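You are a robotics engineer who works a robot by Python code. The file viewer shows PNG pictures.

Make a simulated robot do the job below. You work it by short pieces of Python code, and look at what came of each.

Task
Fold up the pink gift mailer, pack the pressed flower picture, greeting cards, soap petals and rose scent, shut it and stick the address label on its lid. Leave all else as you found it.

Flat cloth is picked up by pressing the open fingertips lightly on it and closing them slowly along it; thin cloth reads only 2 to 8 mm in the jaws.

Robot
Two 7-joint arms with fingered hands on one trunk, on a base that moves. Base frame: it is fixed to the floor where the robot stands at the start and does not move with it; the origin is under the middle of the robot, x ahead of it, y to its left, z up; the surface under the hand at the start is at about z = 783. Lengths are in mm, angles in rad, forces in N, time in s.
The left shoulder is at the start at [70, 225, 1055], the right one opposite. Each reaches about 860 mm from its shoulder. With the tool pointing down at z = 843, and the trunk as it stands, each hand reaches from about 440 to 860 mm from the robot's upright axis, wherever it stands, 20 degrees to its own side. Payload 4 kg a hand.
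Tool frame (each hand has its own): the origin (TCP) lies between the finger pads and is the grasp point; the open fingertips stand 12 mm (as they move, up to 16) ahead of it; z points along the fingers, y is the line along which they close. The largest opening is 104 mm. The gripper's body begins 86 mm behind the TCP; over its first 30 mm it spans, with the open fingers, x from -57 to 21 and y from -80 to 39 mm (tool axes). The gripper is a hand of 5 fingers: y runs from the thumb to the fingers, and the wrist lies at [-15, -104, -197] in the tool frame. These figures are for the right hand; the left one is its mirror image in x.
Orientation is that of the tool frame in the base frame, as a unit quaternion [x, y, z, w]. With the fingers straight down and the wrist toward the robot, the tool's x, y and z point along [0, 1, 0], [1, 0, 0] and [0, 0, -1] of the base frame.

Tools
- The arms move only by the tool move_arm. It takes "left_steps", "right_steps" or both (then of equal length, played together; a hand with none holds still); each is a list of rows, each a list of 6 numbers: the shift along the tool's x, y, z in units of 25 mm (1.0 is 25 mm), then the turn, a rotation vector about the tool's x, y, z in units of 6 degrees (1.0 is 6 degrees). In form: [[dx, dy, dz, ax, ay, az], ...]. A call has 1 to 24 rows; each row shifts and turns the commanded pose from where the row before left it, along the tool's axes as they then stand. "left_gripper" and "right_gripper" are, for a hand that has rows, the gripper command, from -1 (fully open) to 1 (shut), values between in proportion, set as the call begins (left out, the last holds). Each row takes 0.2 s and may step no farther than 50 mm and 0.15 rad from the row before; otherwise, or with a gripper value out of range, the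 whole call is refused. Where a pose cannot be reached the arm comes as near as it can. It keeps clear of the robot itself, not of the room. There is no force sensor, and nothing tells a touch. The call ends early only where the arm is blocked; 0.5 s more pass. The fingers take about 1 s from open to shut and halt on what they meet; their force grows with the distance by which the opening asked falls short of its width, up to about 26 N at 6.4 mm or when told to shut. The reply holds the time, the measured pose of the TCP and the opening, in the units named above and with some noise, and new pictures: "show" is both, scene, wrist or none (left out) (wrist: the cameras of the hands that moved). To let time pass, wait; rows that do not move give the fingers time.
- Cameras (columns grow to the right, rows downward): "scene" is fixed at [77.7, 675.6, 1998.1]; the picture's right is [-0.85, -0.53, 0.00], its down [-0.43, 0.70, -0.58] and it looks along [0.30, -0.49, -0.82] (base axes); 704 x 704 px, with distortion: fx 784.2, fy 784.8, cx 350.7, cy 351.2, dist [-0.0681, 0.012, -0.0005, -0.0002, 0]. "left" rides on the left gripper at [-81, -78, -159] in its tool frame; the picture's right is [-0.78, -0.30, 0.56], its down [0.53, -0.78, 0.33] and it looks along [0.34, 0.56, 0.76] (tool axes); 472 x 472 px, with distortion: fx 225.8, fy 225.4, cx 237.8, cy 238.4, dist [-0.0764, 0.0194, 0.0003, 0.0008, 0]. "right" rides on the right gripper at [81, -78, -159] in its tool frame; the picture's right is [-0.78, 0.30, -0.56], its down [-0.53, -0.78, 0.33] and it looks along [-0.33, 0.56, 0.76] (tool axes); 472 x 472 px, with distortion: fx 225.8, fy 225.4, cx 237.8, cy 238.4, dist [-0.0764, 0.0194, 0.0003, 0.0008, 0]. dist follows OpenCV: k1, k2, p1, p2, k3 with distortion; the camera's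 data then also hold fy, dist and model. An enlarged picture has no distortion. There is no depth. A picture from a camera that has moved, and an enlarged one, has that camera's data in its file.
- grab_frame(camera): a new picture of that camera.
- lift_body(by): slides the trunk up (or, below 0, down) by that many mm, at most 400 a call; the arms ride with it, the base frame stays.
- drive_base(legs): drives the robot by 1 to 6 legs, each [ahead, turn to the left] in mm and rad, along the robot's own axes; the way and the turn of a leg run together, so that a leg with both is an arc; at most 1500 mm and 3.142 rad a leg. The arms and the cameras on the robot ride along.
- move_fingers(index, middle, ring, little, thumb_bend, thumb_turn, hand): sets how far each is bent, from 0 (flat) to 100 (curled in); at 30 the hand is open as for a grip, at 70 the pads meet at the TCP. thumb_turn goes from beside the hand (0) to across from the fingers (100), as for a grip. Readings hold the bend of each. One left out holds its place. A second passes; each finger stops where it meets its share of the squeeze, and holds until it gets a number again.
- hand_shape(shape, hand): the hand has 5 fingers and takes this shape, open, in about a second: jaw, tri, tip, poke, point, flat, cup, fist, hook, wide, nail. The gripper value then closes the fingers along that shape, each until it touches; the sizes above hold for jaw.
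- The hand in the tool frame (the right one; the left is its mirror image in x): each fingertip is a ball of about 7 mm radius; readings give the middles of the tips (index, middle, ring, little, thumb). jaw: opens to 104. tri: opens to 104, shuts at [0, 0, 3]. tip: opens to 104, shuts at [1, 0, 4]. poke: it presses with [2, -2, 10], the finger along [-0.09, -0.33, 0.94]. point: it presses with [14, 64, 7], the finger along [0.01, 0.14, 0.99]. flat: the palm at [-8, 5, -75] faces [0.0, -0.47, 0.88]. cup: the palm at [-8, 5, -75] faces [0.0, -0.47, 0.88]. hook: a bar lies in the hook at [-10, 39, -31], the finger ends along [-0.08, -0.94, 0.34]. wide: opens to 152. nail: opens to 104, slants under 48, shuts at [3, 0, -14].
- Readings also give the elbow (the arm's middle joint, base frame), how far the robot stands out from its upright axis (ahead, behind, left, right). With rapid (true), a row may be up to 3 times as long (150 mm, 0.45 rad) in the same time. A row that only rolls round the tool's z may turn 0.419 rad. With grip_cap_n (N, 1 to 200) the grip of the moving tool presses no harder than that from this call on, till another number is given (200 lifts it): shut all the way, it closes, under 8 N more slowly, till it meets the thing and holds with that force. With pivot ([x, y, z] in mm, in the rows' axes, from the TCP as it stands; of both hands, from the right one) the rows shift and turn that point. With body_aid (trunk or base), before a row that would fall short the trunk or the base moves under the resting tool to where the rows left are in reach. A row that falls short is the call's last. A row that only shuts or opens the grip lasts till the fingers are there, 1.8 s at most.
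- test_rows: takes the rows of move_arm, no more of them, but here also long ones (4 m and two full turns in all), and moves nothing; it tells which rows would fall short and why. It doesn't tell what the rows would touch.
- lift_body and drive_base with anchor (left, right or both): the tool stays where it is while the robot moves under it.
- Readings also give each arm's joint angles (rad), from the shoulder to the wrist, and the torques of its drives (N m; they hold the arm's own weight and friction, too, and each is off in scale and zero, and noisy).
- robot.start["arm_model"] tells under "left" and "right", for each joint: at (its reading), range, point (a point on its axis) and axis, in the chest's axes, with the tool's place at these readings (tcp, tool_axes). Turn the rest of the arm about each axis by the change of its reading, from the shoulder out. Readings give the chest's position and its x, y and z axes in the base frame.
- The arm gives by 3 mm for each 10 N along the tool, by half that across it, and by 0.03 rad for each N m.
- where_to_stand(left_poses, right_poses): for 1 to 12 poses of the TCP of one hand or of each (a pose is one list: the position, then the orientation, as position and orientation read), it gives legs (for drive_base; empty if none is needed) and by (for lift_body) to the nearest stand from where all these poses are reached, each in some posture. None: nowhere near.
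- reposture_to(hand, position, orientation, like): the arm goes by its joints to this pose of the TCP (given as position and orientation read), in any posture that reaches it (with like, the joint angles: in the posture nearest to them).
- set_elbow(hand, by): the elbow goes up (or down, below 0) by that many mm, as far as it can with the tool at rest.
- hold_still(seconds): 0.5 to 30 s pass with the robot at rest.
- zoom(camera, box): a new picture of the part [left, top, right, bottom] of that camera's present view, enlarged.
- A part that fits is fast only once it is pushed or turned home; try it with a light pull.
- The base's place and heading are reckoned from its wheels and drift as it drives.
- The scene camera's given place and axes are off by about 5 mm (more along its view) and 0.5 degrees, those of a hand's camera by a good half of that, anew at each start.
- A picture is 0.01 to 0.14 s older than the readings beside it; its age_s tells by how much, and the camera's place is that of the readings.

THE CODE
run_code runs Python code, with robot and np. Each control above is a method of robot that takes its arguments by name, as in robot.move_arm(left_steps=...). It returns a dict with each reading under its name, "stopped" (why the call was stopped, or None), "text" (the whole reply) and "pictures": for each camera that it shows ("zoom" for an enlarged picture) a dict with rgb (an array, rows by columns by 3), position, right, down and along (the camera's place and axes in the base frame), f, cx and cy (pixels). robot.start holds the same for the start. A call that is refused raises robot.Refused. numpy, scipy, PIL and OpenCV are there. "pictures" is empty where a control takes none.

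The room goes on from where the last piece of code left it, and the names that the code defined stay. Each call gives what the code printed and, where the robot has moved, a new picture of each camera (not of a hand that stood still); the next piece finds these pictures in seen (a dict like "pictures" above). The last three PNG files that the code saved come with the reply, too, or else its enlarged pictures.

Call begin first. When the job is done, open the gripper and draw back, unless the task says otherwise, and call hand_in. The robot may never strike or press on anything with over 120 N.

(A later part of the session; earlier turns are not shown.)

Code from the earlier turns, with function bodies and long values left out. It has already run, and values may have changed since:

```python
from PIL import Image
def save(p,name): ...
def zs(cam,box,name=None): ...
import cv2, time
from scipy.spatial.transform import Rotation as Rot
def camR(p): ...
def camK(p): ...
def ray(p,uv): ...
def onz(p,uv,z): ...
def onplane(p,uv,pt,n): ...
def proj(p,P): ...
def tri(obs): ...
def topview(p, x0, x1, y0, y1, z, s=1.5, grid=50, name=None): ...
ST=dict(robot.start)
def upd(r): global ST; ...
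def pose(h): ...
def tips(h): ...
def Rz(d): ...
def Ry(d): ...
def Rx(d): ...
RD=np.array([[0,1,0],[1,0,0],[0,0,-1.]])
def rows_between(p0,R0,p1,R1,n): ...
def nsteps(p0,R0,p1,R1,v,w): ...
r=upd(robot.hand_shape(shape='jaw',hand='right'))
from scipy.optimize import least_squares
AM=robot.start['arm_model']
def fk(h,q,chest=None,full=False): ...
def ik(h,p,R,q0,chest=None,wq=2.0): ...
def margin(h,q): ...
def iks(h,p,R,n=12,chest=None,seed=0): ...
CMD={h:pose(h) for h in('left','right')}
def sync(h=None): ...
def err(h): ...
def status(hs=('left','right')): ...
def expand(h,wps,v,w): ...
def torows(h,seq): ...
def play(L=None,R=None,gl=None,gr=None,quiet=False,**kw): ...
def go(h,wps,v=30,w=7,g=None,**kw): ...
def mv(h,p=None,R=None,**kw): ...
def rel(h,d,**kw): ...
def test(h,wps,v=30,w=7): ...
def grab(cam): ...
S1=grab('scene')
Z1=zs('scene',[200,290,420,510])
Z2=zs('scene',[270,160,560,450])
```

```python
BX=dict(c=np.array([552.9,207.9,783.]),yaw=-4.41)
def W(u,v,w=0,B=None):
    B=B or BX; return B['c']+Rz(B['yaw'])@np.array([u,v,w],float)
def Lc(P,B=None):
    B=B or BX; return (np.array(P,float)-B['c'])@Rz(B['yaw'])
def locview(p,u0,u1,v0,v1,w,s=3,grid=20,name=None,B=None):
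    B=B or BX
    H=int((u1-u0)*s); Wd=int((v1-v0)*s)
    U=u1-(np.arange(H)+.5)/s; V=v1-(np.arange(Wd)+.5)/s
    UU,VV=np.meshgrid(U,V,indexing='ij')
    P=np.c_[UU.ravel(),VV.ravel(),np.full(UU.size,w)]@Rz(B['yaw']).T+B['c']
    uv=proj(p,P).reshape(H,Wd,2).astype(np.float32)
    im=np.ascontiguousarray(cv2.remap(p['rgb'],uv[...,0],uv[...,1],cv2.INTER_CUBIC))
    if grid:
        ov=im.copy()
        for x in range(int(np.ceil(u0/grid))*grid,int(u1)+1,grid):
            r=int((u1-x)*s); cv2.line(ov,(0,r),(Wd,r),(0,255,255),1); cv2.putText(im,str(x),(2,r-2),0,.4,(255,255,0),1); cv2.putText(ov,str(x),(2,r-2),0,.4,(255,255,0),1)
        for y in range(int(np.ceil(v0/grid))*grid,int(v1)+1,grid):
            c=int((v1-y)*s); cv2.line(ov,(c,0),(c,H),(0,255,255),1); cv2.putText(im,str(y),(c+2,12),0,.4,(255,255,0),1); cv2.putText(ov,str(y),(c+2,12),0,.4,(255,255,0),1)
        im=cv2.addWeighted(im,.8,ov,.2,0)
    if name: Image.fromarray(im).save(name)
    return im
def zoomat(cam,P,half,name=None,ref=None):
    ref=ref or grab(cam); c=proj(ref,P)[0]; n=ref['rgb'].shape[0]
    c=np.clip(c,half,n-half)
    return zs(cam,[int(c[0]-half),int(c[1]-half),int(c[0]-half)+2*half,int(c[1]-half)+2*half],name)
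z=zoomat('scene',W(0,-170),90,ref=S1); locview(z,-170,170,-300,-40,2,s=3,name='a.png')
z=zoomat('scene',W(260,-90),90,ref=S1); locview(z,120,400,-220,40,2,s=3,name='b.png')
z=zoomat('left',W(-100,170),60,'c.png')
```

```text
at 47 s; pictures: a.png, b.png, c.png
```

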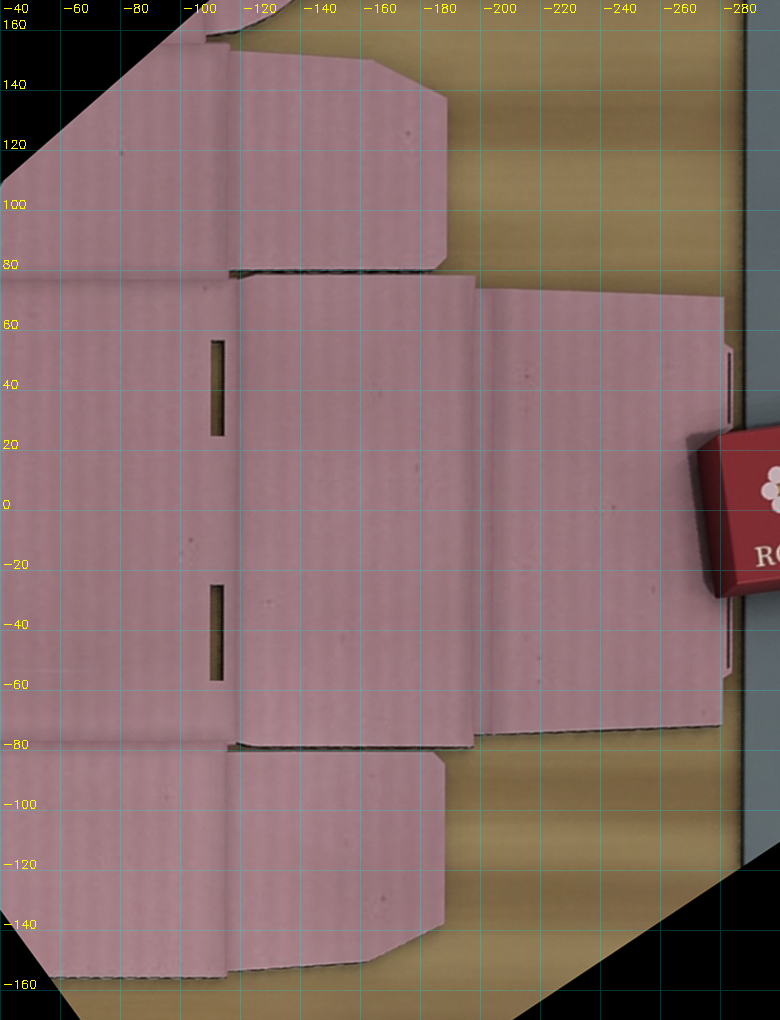

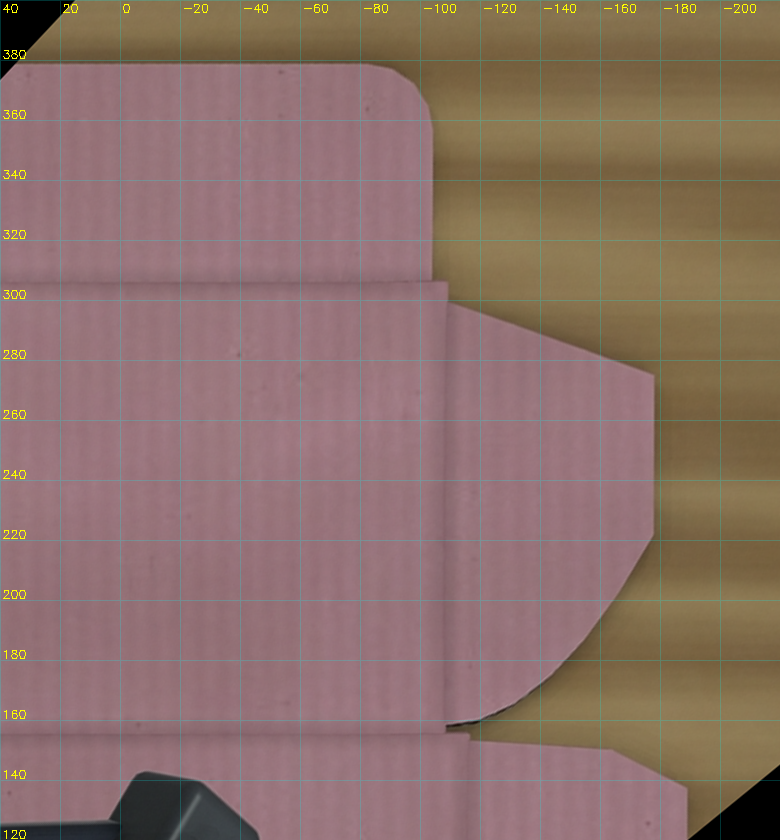

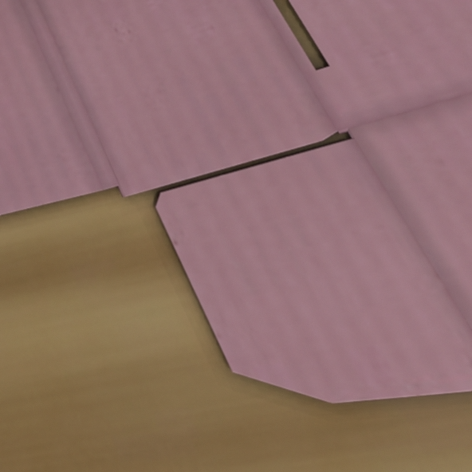

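```python
def Rfrom(x=None,y=None,z=None):
    n=lambda a:np.array(a,float)/np.linalg.norm(a)
    if x is None: z=n(z); y=np.array(y,float); y=n(y-z*(y@z)); x=np.cross(y,z)
    elif y is None: z=n(z); x=np.array(x,float); x=n(x-z*(x@z)); y=np.cross(z,x)
    else: y=n(y); x=np.array(x,float); x=n(x-y*(x@y)); z=np.cross(x,y)
    return np.c_[x,y,z]
Rh=Rfrom(x=[0.2,-0.35,-0.9],z=[0.7,-0.6,0.39])
print(test('left',[([640,330,1050],Rh)]))
mv('left',[640,330,1050],Rh)
def toolview(p,h,x,y0,y1,z0,z1,s=4,grid=20,name=None):
    P0,R0=pose(h)
    H=int((z1-z0)*s); Wd=int((y1-y0)*s)
    Z=z0+(np.arange(H)+.5)/s; Y=y0+(np.arange(Wd)+.5)/s
    ZZ,YY=np.meshgrid(Z,Y,indexing='ij')
    P=np.c_[np.full(ZZ.size,x),YY.ravel(),ZZ.ravel()]@R0.T+P0
    uv=proj(p,P).reshape(H,Wd,2).astype(np.float32)
    im=np.ascontiguousarray(cv2.remap(p['rgb'],uv[...,0],uv[...,1],cv2.INTER_CUBIC))
    im=np.clip(255*(im/255.)**.6,0,255).astype(np.uint8)
    ov=im.copy()
    for z in range(int(np.ceil(z0/grid))*grid,int(z1)+1,grid):
        r=int((z-z0)*s); cv2.line(ov,(0,r),(Wd,r),(0,255,255),1)
        for a in(im,ov): cv2.putText(a,str(z),(2,r-2),0,.4,(255,255,0),1)
    for y in range(int(np.ceil(y0/grid))*grid,int(y1)+1,grid):
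        c=int((y-y0)*s); cv2.line(ov,(c,0),(c,H),(0,255,255),1)
        for a in(im,ov): cv2.putText(a,str(y),(c+2,12),0,.4,(255,255,0),1)
    im=cv2.addWeighted(im,.8,ov,.2,0)
    for t in ST[h+'_fingertips']: cv2.circle(im,(int((t[1]-y0)*s),int((t[2]-z0)*s)),int(7*s),(255,0,0),1)
    if name: Image.fromarray(im).save(name)
    return im
def tp(h,t): p,R=pose(h); return p+R@np.array(t,float)
z=zoomat('scene',tp('left',[0,-10,-70]),110,ref=S1); toolview(z,'left',0,-140,120,-220,30,s=3,name='a.png')
upd(robot.hand_shape(shape='nail',hand='left'))
go('left',[(None,None)]*5,g=0.4)
print(ST['left_fingertips'],ST['left_opening'])
z=zoomat('scene',tp('left',[0,0,-40]),60,ref=S1); toolview(z,'left',0,-80,80,-120,30,s=5,name='b.png')
upd(robot.hand_shape(shape='flat',hand='left')); upd(robot.hold_still(seconds=1))
z=zoomat('scene',tp('left',[0,0,-70]),110,ref=S1); toolview(z,'left',0,-140,130,-220,30,s=3,name='c.png')
```

```text
every row is in reach
left fingertips at the last pose, as now bent (base frame): [[680.0, 373.0, 1049.0], [685.0, 367.0, 1034.0], [686.0, 364.0, 1017.0], [674.0, 368.0, 996.0], [600.0, 288.0, 1058.0]]
left p [ 638.4  330.8 1051.4] err [-1.6  0.8  1.4] [ 0.  -0.1  0.2] open 103.7 q [ 0.33  0.53  0.08  1.93  0.39 -0.44  2.1 ] elb [182. 394. 794.]
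left p [ 638.9  331.1 1051.1] err [-1.1  1.1  1.1] [ 0.1 -0.   0. ] open 31.1 q [ 0.33  0.54  0.08  1.93  0.4  -0.44  2.1 ] elb [182. 393. 794.]
[[-1.9, 22.7, -14.0], [7.9, -3.4, -47.1], [25.6, -7.0, -54.7], [36.0, -8.4, -61.3], [-1.6, -23.1, -14.4]] 31.1
at 57 s; pictures: scene, left, a.png, b.png, c.png
```

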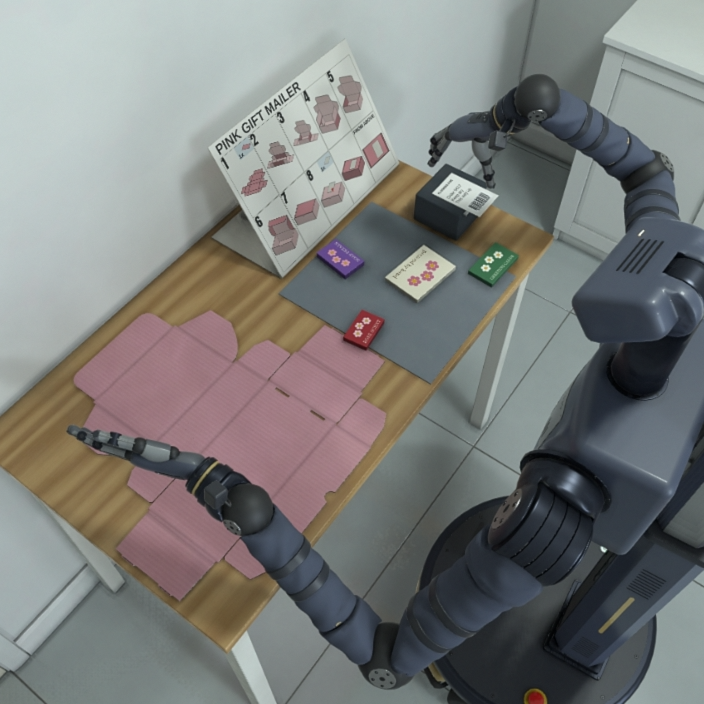

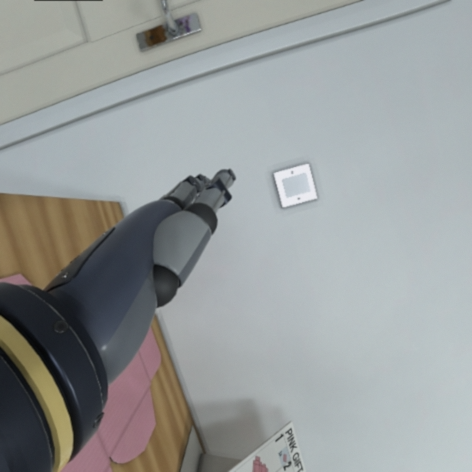

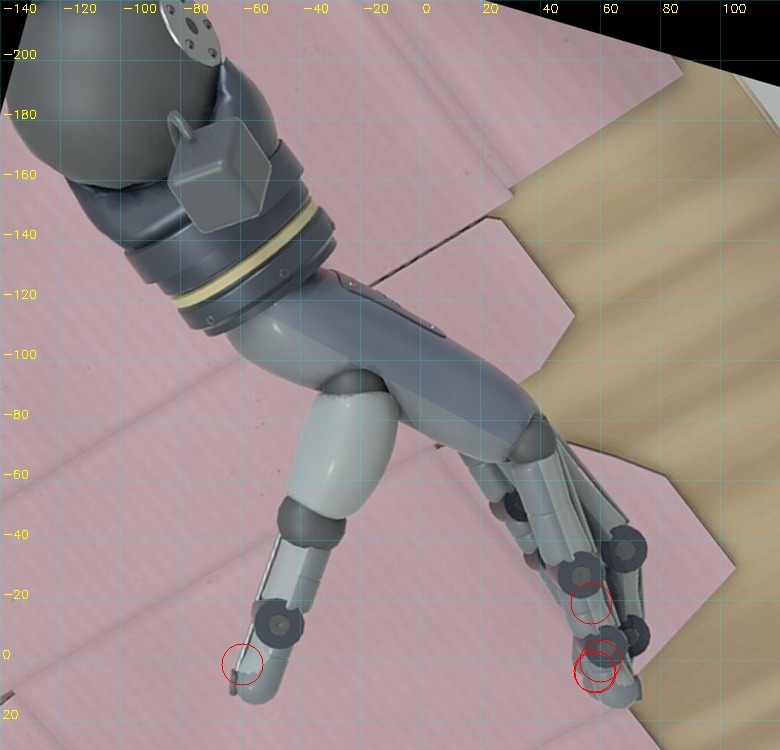

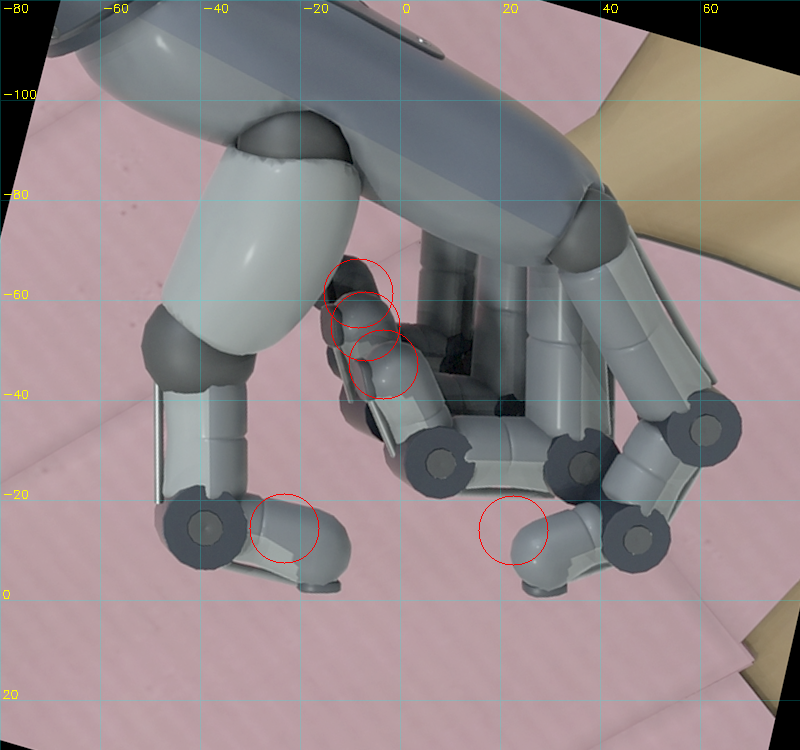

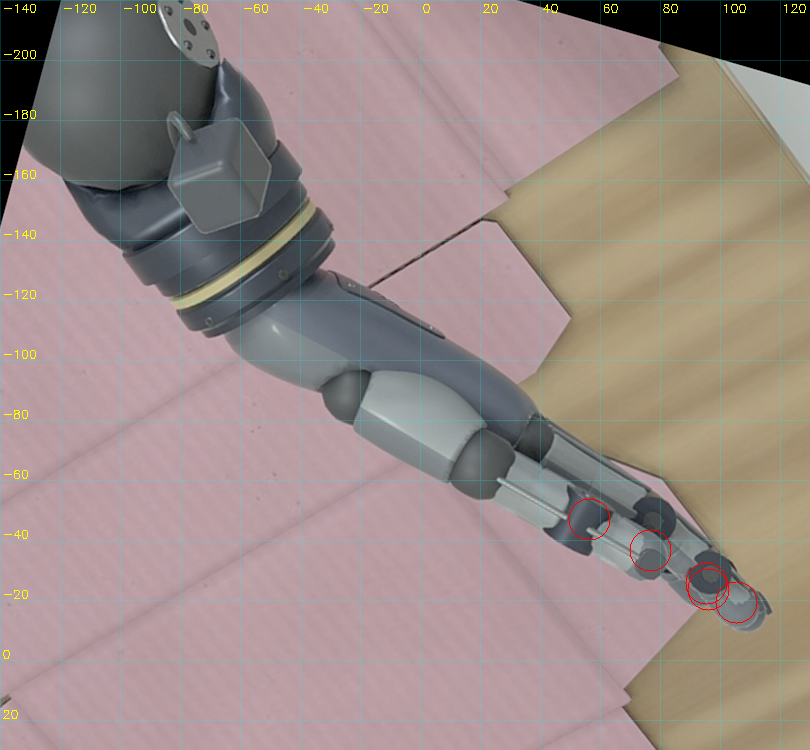

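```python
upd(robot.hand_shape(shape='jaw',hand='left'))
mv('left',[500,330,1030],RD,g=-1)
pl=grab('left'); pr=grab('right'); s=grab('scene')
print('cabinet',onz(s,[[556,236],[600,260],[704,300],[704,704],[704,500],[400,704],[0,670],[100,590]],0))
topview(pl,-300,1500,-300,1800,0,s=.4,grid=200,name='a.png')
topview(s,-900,1500,-1500,1000,0,s=.35,grid=200,name='b.png')
```

```text
left p [ 499.7  332.  1030. ] err [-0.3  2.   0. ] [-0.  -0.2 -0. ] open 103.9 q [ 1.3   1.11 -0.62  1.97  1.26 -1.78  0.65] elb [ 228.  518. 1028.]
cabinet [[  463.596 -1318.091     0.   ]
 [  290.368 -1294.348     0.   ]
 [  -71.683 -1313.013     0.   ]
 [ -458.116   -82.825     0.   ]
 [ -288.931  -607.301     0.   ]
 [  174.099   294.53      0.   ]
 [ 1048.025   752.402     0.   ]
 [  972.256   464.375    -0.   ]]
at 62 s; pictures: scene, left, a.png, b.png
```

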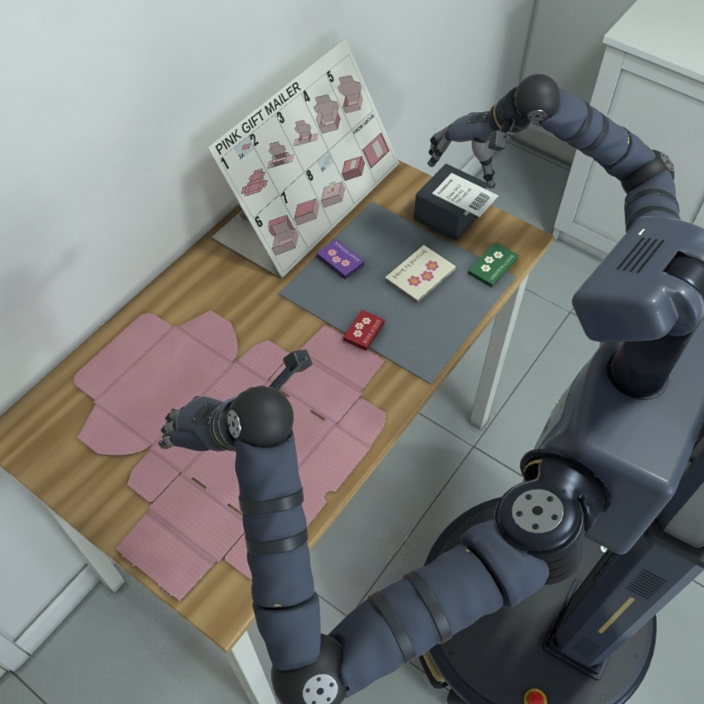

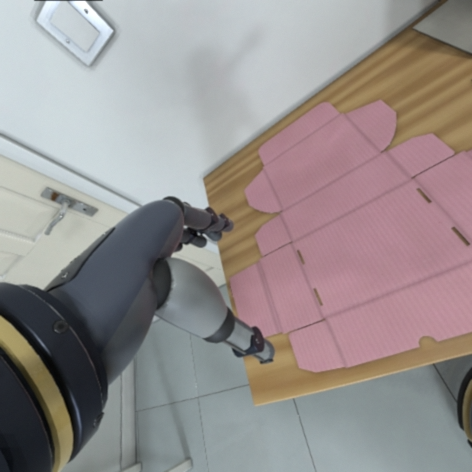

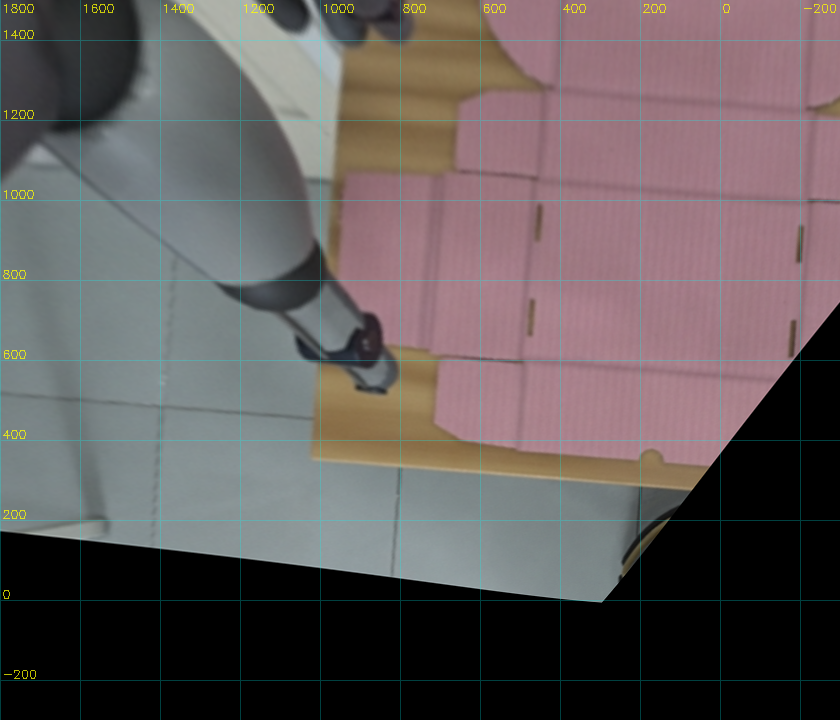

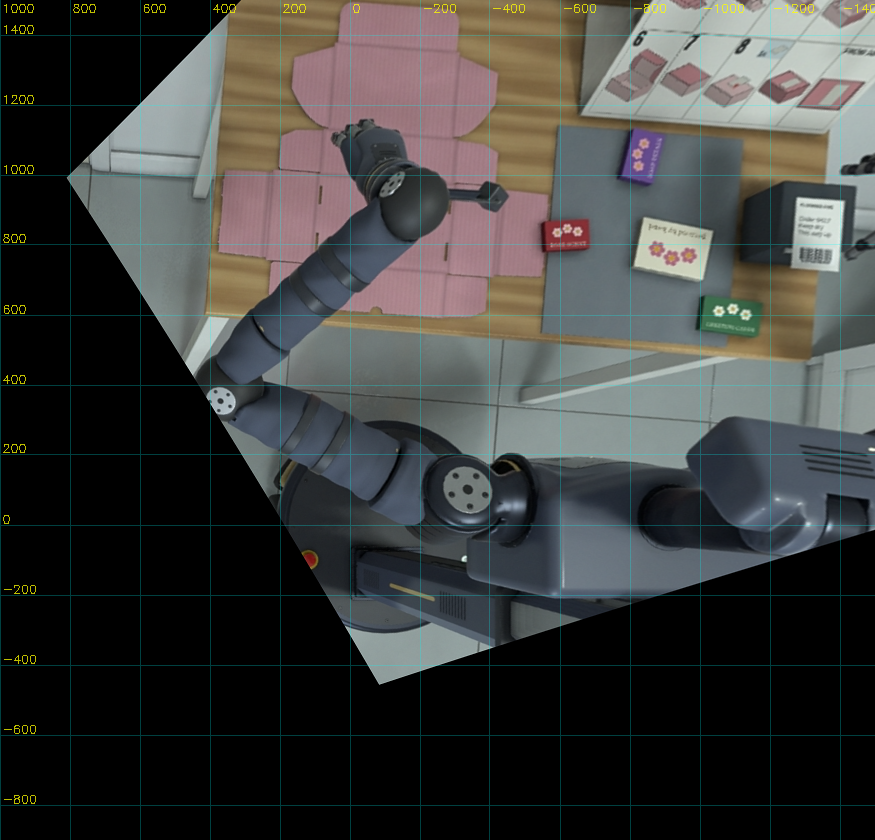

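```python
R1=Rz(80)@Ry(-25)@RD
print(test('left',[([330,640,1080],R1)]))
mv('left',[330,640,1080],R1)
```

```text
every row is in reach
left fingertips at the last pose, as now bent (base frame): [[344.0, 694.0, 1103.0], [328.0, 697.0, 1102.0], [311.0, 700.0, 1106.0], [293.0, 692.0, 1122.0], [320.0, 589.0, 1054.0]]
left p [ 330.7  643.1 1080.5] err [0.7 3.1 0.5] [0.  0.1 0.1] open 103.9 q [ 1.19  1.84 -0.73  2.07  0.75 -1.88  1.31] elb [   5.  548. 1098.]
at 65 s; pictures: scene, left
```

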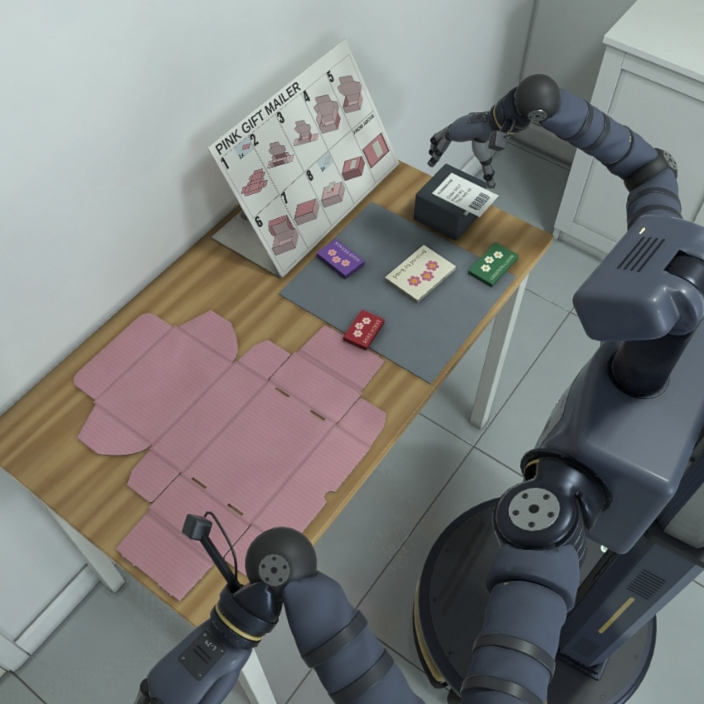

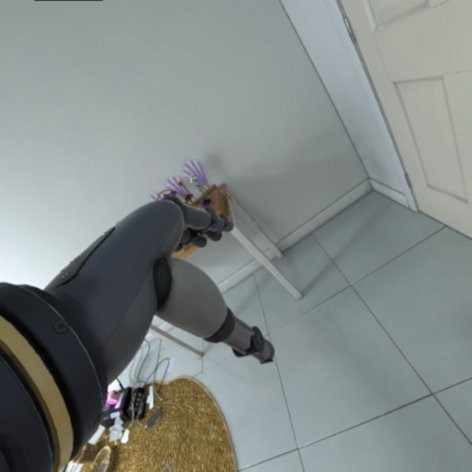

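```python
SREF=grab('scene')
pl=grab('left')
topview(pl,-1500,1100,0,2200,0,s=.35,grid=200,name='a.png')
zs('left',[50,300,250,472+0][0:2]+[222,472],'b.png')
print(onz(pl,[[237,468],[215,400],[185,377],[303,297],[203,355]],0))
```

```text
[[-527.118  879.027    0.   ]
 [-633.335 1248.061    0.   ]
 [-918.022 1538.97     0.   ]
 [ 190.971 1531.57     0.   ]
 [-719.304 1621.104    0.   ]]
at 65 s; pictures: a.png, b.png
```

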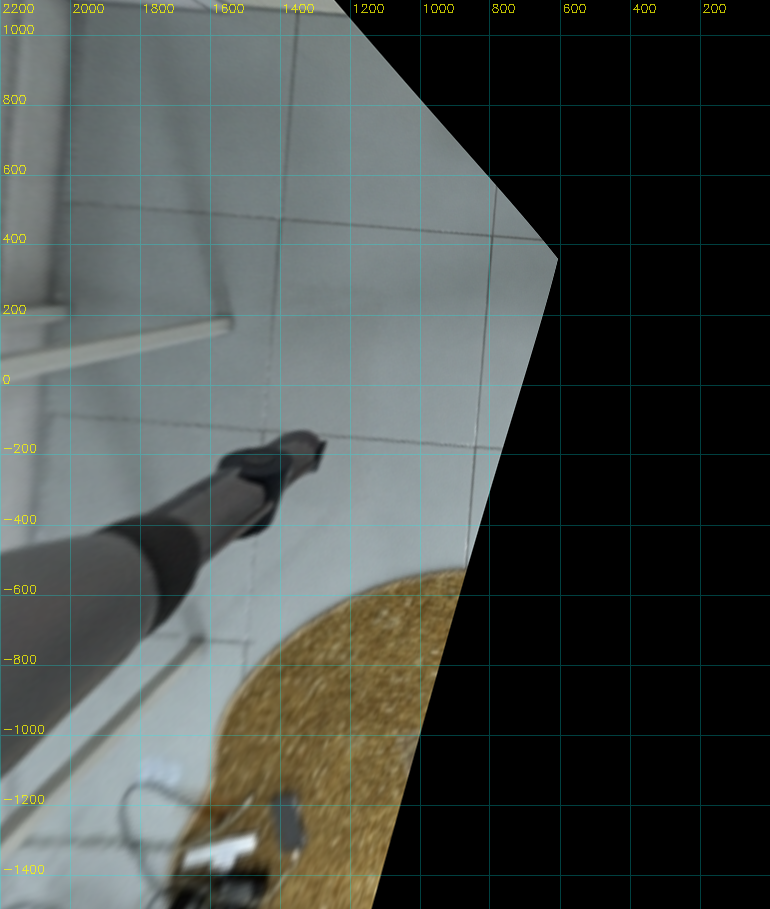

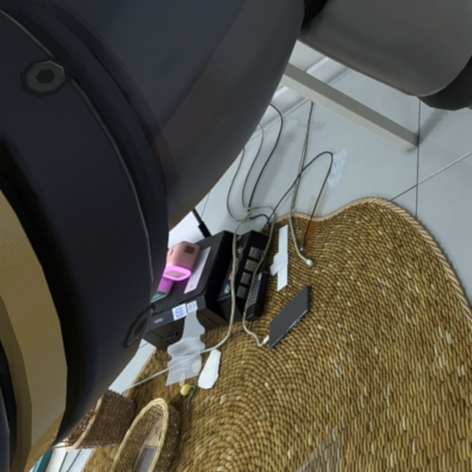

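```python
mv('left',[470,300,1050],RD)
mv('right',[470,-300,1050],RD,g=-1)
a=np.radians(80)
r=upd(robot.drive_base(legs=[[0,a],[255,0],[0,-a-np.radians(4.41)-0.003],[-45,0]]))
print(r['stopped'],r['robot x, y, heading'],r['chest position'],r['chest axes'])
sync(); status()
```

```text
left p [ 467.9  300.9 1049. ] err [-2.1  0.9 -1. ] [ 0. -0.  0.] open 103.9 q [ 1.45  1.11 -0.72  2.06  1.35 -1.84  0.78] elb [ 233.  513. 1050.]
right p [ 471.3 -298.7 1051. ] err [1.3 1.3 1. ] [-0.1  0.1 -0.1] open 98.7 q [ 1.46  1.09 -0.72  2.05 -1.8   1.85 -2.35] elb [ 236. -510. 1051.]
None [8.3, 248.3, -0.095] [10.1, 248.5, 1052.1] [[0.9952, -0.0977, -0.0012], [0.0977, 0.9952, 0.0], [0.0012, -0.0001, 1.0]]
left p [ 504.9  501.9 1049.1] err [0. 0. 0.] [0. 0. 0.] open 103.9 q [ 1.45  1.1  -0.72  2.06  1.35 -1.85  0.78] elb [ 286.  737. 1050.]
right p [ 448.9  -94.5 1049.8] err [0. 0. 0.] [0. 0. 0.] open 98.7 q [ 1.46  1.09 -0.72  2.05 -1.8   1.85 -2.36] elb [ 194. -284. 1048.]
at 79 s; pictures: scene, right, left
```

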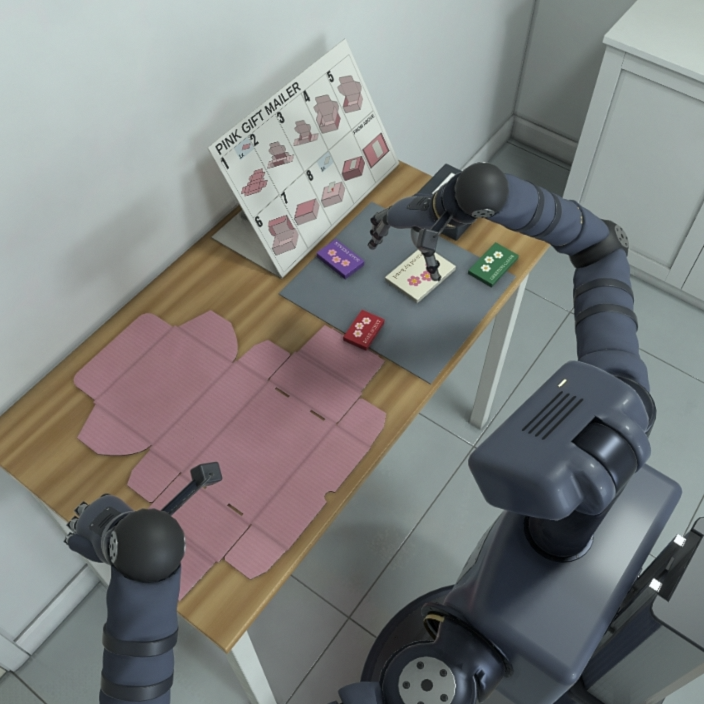

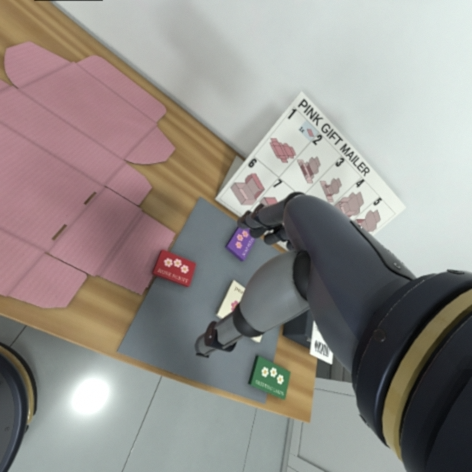

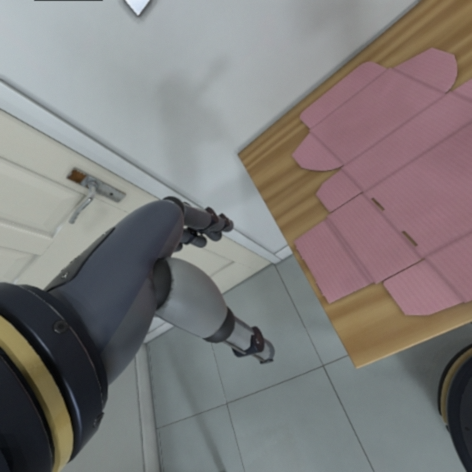

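```python
def RL(yaw=0,pitch=0,roll=0,B=None):
    # yaw: to the left; pitch>0: fingers tip forward; roll about local u
    B=B or BX
    return Rz(B['yaw']+yaw)@Ry(-pitch)@Rx(roll)@RD
views=[]
def addview(h):
    r=upd(robot.grab_frame(camera=h)); p=r['pictures'][h]
    views.append((h,p,pose(h)))
for (u,v,w,yw,pt,rl) in [(-20,200,200,-20,0,0),(-40,160,130,-45,0,0),(60,220,170,-60,-10,0),(0,120,200,0,-10,-15),(-60,240,150,-10,10,-25),(0,330,220,0,0,0)]:
    mv('left',W(u,v,w),RL(yw,pt,rl),quiet=True); addview('left')
for (u,v,w,yw,pt,rl) in [(-20,200,200,-20,0,0),(-40,160,130,-45,0,0),(60,220,170,-60,-10,0),(0,120,200,0,-10,-15),(-60,240,150,-10,10,-25),(0,300,220,0,0,0)]:
    mv('right',W(u,-v,w),RL(-yw,pt,-rl),quiet=True); addview('right')
status()
ims=[locview(p,-200,400,-310,310,2,s=.5,grid=0) for h,p,_ in views]
Image.fromarray(np.vstack([np.hstack(ims[i:i+4]) for i in(0,4,8)])).save('a.png')
```

```text
left p [ 576.4  537.  1004. ] err [-1.9  0.1  1. ] [-0.2  0.   0.1] open 103.9 q [ 1.32  1.1  -0.74  1.86  1.21 -1.67  0.61] elb [ 290.  737. 1021.]
right p [471.9  18.  980.5] err [-57.9 109.2 -22.5] [  3.2   3.7 -16.9] open 98.7 q [ 1.62  0.84 -1.16  2.11 -1.9   1.86 -1.72] elb [ 267. -239. 1066.]
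at 97 s; pictures: scene, right, left, a.png
```

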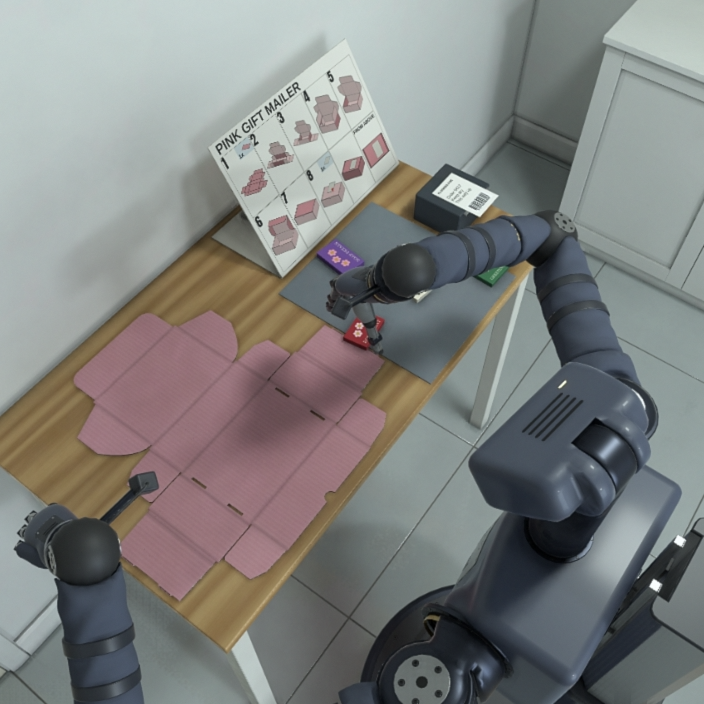

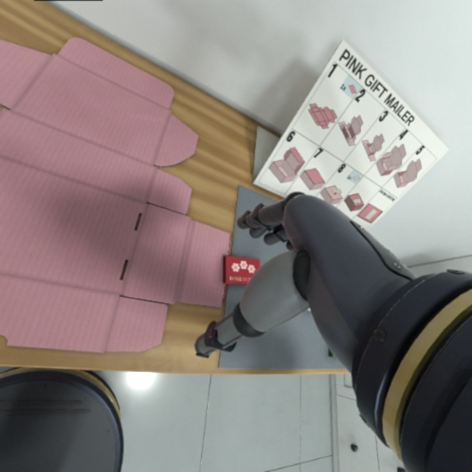

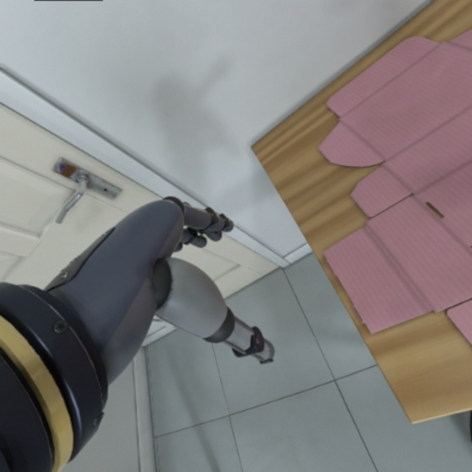

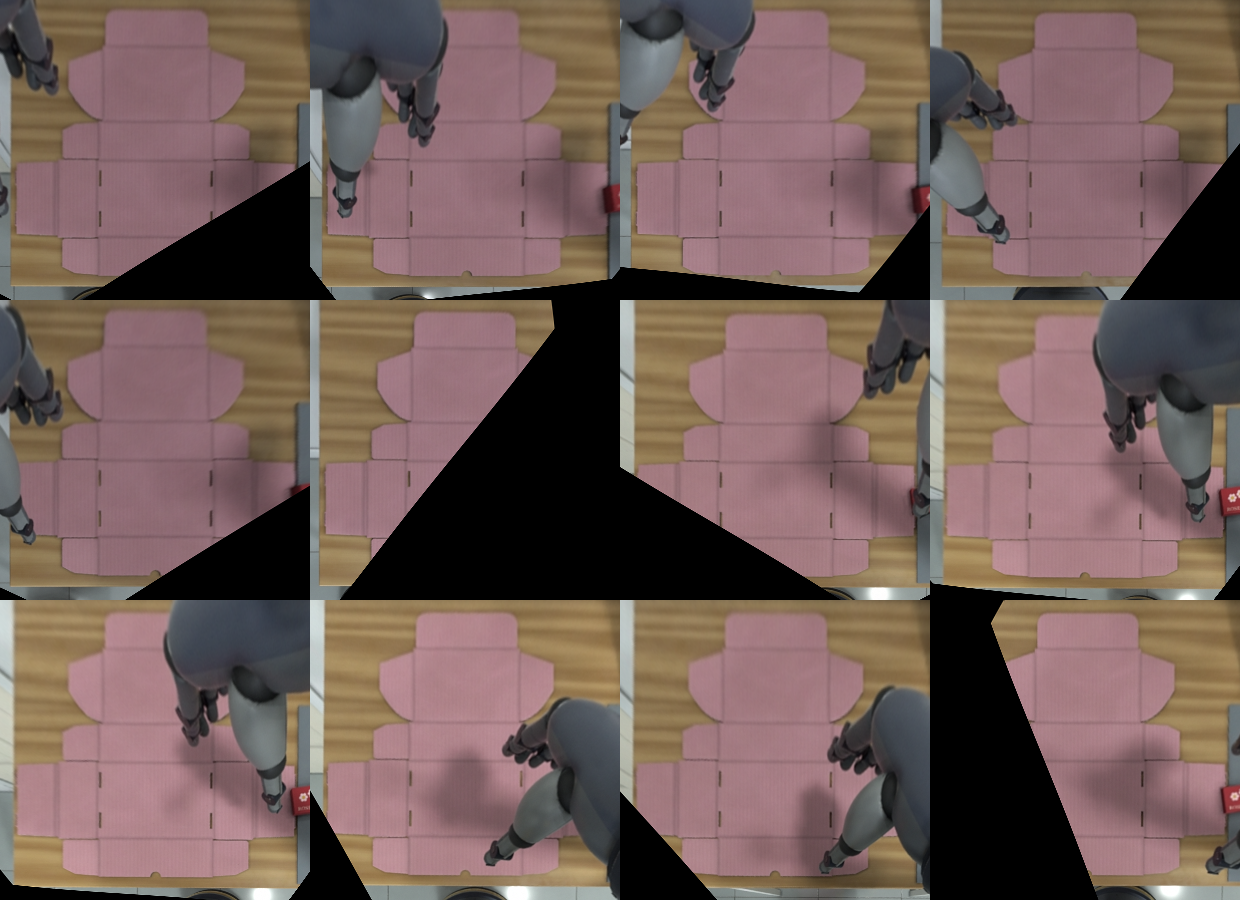

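```python
for h,p,(P,R) in views: print(h,Lc(P).round(1))
sync('right')
print(test('right',[(W(60,-220,170),RL(60,-10,0)),(W(0,-120,200),RL(0,-10,15))]))
LAST={}
def play(L=None,R=None,gl=None,gr=None,quiet=False,tol=8,**kw):
    seqs={h:s for h,s in(('left',L),('right',R)) if s}
    n=max(len(s) for s in seqs.values())
    for h in seqs: seqs[h]=list(seqs[h])+[seqs[h][-1]]*(n-len(seqs[h]))
    for i in range(0,n,24):
        a=dict(kw)
        for h,s in seqs.items(): a[h+'_steps']=torows(h,s[i:i+24])
        if i==0:
            if gl is not None: a['left_gripper']=gl
            if gr is not None: a['right_gripper']=gr
        r=upd(robot.move_arm(**a)); LAST['r']=r
        for h,s in seqs.items(): CMD[h]=s[i:i+24][-1]
        extra=[l for l in r['text'].split('\n') if not l.startswith(('time','left_','right_','trunk travel','robot x','stands out','chest'))]
        if extra: print('TEXT:',extra)
        bad=r['stopped'] or any(np.linalg.norm(err(h)[0])>tol or np.linalg.norm(err(h)[1])>4 for h in seqs)
        if bad:
            print('STOPPED/OFF',r['stopped']); status(list(seqs))
            for h in seqs: sync(h)
            raise RuntimeError('move not completed')
    if not quiet: status(list(seqs))
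    return True
def status(hs=('left','right')):
    for h in hs:
        e=err(h); q=np.array(ST[h+'_joint angles']); print(h,'loc',Lc(pose(h)[0]).round(1),'err',e[0].round(1),e[1].round(1),'open',ST[h+'_opening'],'q',q.round(2),'marg',margin(h,q).min().round(2),'elb',np.array(ST[h+'_elbow']).round(0))
mv('right',W(0,-260,220),RL())
```

```text
left [-20.5 202.7 199.7]
left [-41.  160.6 129.1]
left [ 57.6 221.2 172.7]
left [ -1.2 121.1 202. ]
left [-58.8 239.3 150.9]
left [ -1.7 330.4 220.7]
right [ -20.4 -199.2  202.5]
right [ -42.5 -159.9  132. ]
right [ -28.4 -168.1  137.4]
right [-66.5 -59.7 174.9]
right [-109.8 -116.   133.7]
right [ -66.2 -195.6  197.5]
right hand would fall short: row 1, 2 (row 1: joint 7 at its end (1 is at the shoulder); short by 38.0 mm and 0.401 rad; another posture of the arm reaches the last pose; with body_aid the robot looks for a place from which the rows are in reach)
right fingertips at the last pose, as now bent (base frame): [[601.0, 91.0, 973.0], [599.0, 75.0, 967.0], [598.0, 58.0, 967.0], [594.0, 38.0, 981.0], [484.0, 93.0, 992.0]]
TEXT: ["right joints allow a turn about the tool's z of: [2.443, -0.524]"]
right loc [  -1.2 -259.8  220.1] err [-1.2  0.3  0.1] [ 0.1 -0.4 -0. ] open 98.7 q [ 1.64  0.97 -1.18  1.9  -1.9   1.56 -2.29] marg 0.45 elb [ 230. -264. 1073.]
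at 99 s; pictures: scene, right
```

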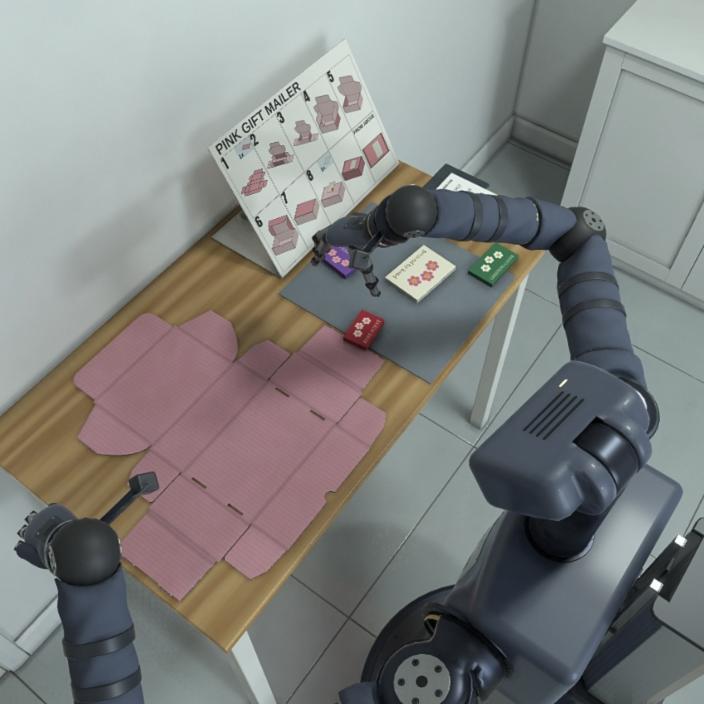

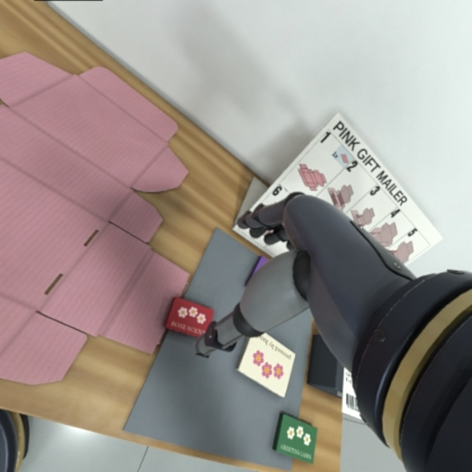

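```python
mv('right',W(-40,-200,260),RL())
p=W(-40,-200,260); R=RL()
q,e=ik('right',p,R,[1.32,1.1,-0.74,1.86,1.21,-1.67,0.61]); print(q,e)
r=upd(robot.reposture_to(hand='right',position=list(p),orientation=list(Rot.from_matrix(R).as_quat()),like=list(q)))
print(r['stopped']); CMD['right']=(p,R); status()
```

```text
TEXT: ["right joints allow a turn about the tool's z of: [2.443, -0.698]"]
right loc [ -39.9 -199.6  261.4] err [0.2 0.4 1.4] [ 0.1 -0.4 -0. ] open 98.7 q [ 1.74  0.85 -1.15  1.98 -1.83  1.73 -2.11] marg 0.28 elb [ 258. -238. 1102.]
[ 1.514  0.744 -0.849  1.974  1.175 -1.916  0.956] 0.017189797272935
None
left loc [ -1.9 330.1 220.8] err [-1.9  0.3  0.8] [-0.2 -0.2  0.1] open 103.9 q [ 1.32  1.1  -0.75  1.86  1.21 -1.67  0.61] marg 0.34 elb [ 288.  736. 1024.]
right loc [ -39.8 -199.7  261.3] err [0.3 0.2 1.3] [0.  0.2 0. ] open 98.7 q [ 1.7   0.83 -1.08  1.97  1.3  -1.77  1.01] marg 0.24 elb [ 266. -233. 1086.]
at 107 s; pictures: scene, right
```

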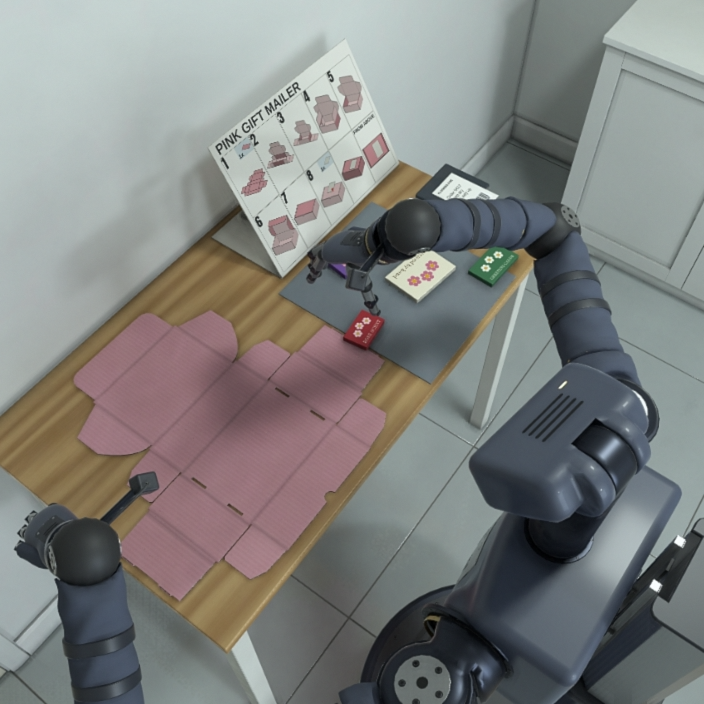

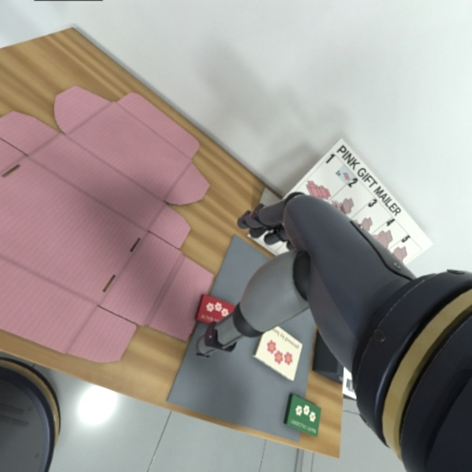

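```python
for (u,v,w,yw,pt,rl) in [(60,220,170,-60,-10,0),(0,120,200,0,-10,-15),(-60,240,150,-10,10,-25),(0,200,120,-80,0,0),(0,280,220,0,0,0)]:
    mv('right',W(u,-v,w),RL(-yw,pt,-rl),quiet=True); addview('right')
# template from the scene camera (blank unmoved)
T0=locview(SREF,-200,400,-310,310,2,s=2,grid=0)
feat=[(u,v*s) for s in(1,-1) for (u,v) in [(41,112.5),(-41,112.5),(145,178),(-145,178),(157,116),(302,108),(272,178),(372,97),(-79,194),(79,194),(-72,281),(72,281)]]+[(-152,0)]
def prep(im):
    f=im.astype(np.float32)+5; s=f.sum(2)
    g=np.log(s); g=g-cv2.GaussianBlur(g,(0,0),8)
    return np.dstack([g,4*f[...,2]/s,4*f[...,0]/s]).astype(np.float32)
def match(p,B=None,rad=24,hw=36):
    I=locview(p,-200,400,-310,310,2,s=2,grid=0,B=B); Ip=prep(I); Tp=prep(T0); out=[]
    for k,(u,v) in enumerate(feat):
        r=int((400-u)*2); c=int((310-v)*2)
        if r-hw-rad<0 or c-hw-rad<0 or r+hw+rad>I.shape[0] or c+hw+rad>I.shape[1]: continue
        t=Tp[r-hw:r+hw,c-hw:c+hw]; s=Ip[r-hw-rad:r+hw+rad,c-hw-rad:c+hw+rad]
        if (I[r-hw:r+hw,c-hw:c+hw].sum(2)==0).any(): continue
        m=cv2.matchTemplate(s,t,cv2.TM_CCOEFF_NORMED); _,mx,_,(x,y)=cv2.minMaxLoc(m)
        if mx<.72 or min(x,y)==0 or max(x,y)==2*rad: continue
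        dx=(m[y,x-1]-m[y,x+1])/(2*(m[y,x-1]-2*m[y,x]+m[y,x+1])); dy=(m[y-1,x]-m[y+1,x])/(2*(m[y-1,x]-2*m[y,x]+m[y+1,x]))
        out.append((k,proj(p,W(u-(y+dy-rad)/2,v-(x+dx-rad)/2,2,B))[0]))
    return out
OBS=[match(p) for h,p,_ in views]; print([len(o) for o in OBS])
def corr(p,x):
    R=camR(p); q=dict(p); q['position']=np.array(p['position'])+R.T@x[:3]
    R2=Rot.from_rotvec(np.radians(x[3:6])).as_matrix()@R; q['right'],q['down'],q['along']=R2; return q
Fp=np.array([[u,v,0] for u,v in feat],float); scobs=proj(SREF,[W(u,v,2) for u,v in feat])
def res(x):
    c=np.array([x[0],x[1],x[2]]); P=Fp*x[4]@Rz(x[3]).T+c; out=[]
    for i,((h,p,_),o) in enumerate(zip(views,OBS)):
        if not o: continue
        q=corr(corr(p,x[5:11] if h=='left' else x[11:17]),x[17+6*i:23+6*i])
        out.append((proj(q,P[[k for k,_ in o]])-np.array([u for _,u in o])).ravel()/.4)
    out.append(x[5:17]/np.tile([2,2,2,.3,.3,.3],2)); out.append(x[17:]/np.tile([.6,.6,.6,.12,.12,.12],len(views))); out.append([(x[4]-1)/.006])
    return np.concatenate(out)
x0=np.r_[552.9,207.9,785,-4.41,1,np.zeros(12+6*len(views))]
s=least_squares(res,x0,loss='soft_l1'); print(s.x[:17],np.sqrt(np.mean(s.fun**2)))
print(np.sqrt(np.diag(np.linalg.inv(s.jac.T@s.jac)))[:17])
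```

```text
TEXT: ["right joints allow a turn about the tool's z of: [2.967, -0.873]"]
TEXT: ["right joints allow a turn about the tool's z of: [2.094, -2.443]"]
TEXT: ["right joints allow a turn about the tool's z of: [2.443, -3.491]"]
TEXT: ["right joints allow a turn about the tool's z of: [3.84, -2.269]"]
TEXT: ["right joints allow a turn about the tool's z of: [2.443, -2.269]"]
[13, 12, 14, 14, 14, 7, 14, 12, 12, 13, 15, 10, 14, 14, 16, 11, 9]
[551.268 204.184 783.353  -4.515   0.994   0.762   0.912  -1.192  -0.063  -0.309  -0.063   3.754   3.365  -3.038   0.038   0.108   0.064] 0.7852725982955768
[0.627 0.508 1.229 0.113 0.002 0.885 0.868 1.244 0.099 0.094 0.112 0.732 0.682 1.209 0.077 0.081 0.104]
at 119 s; pictures: scene, right
```

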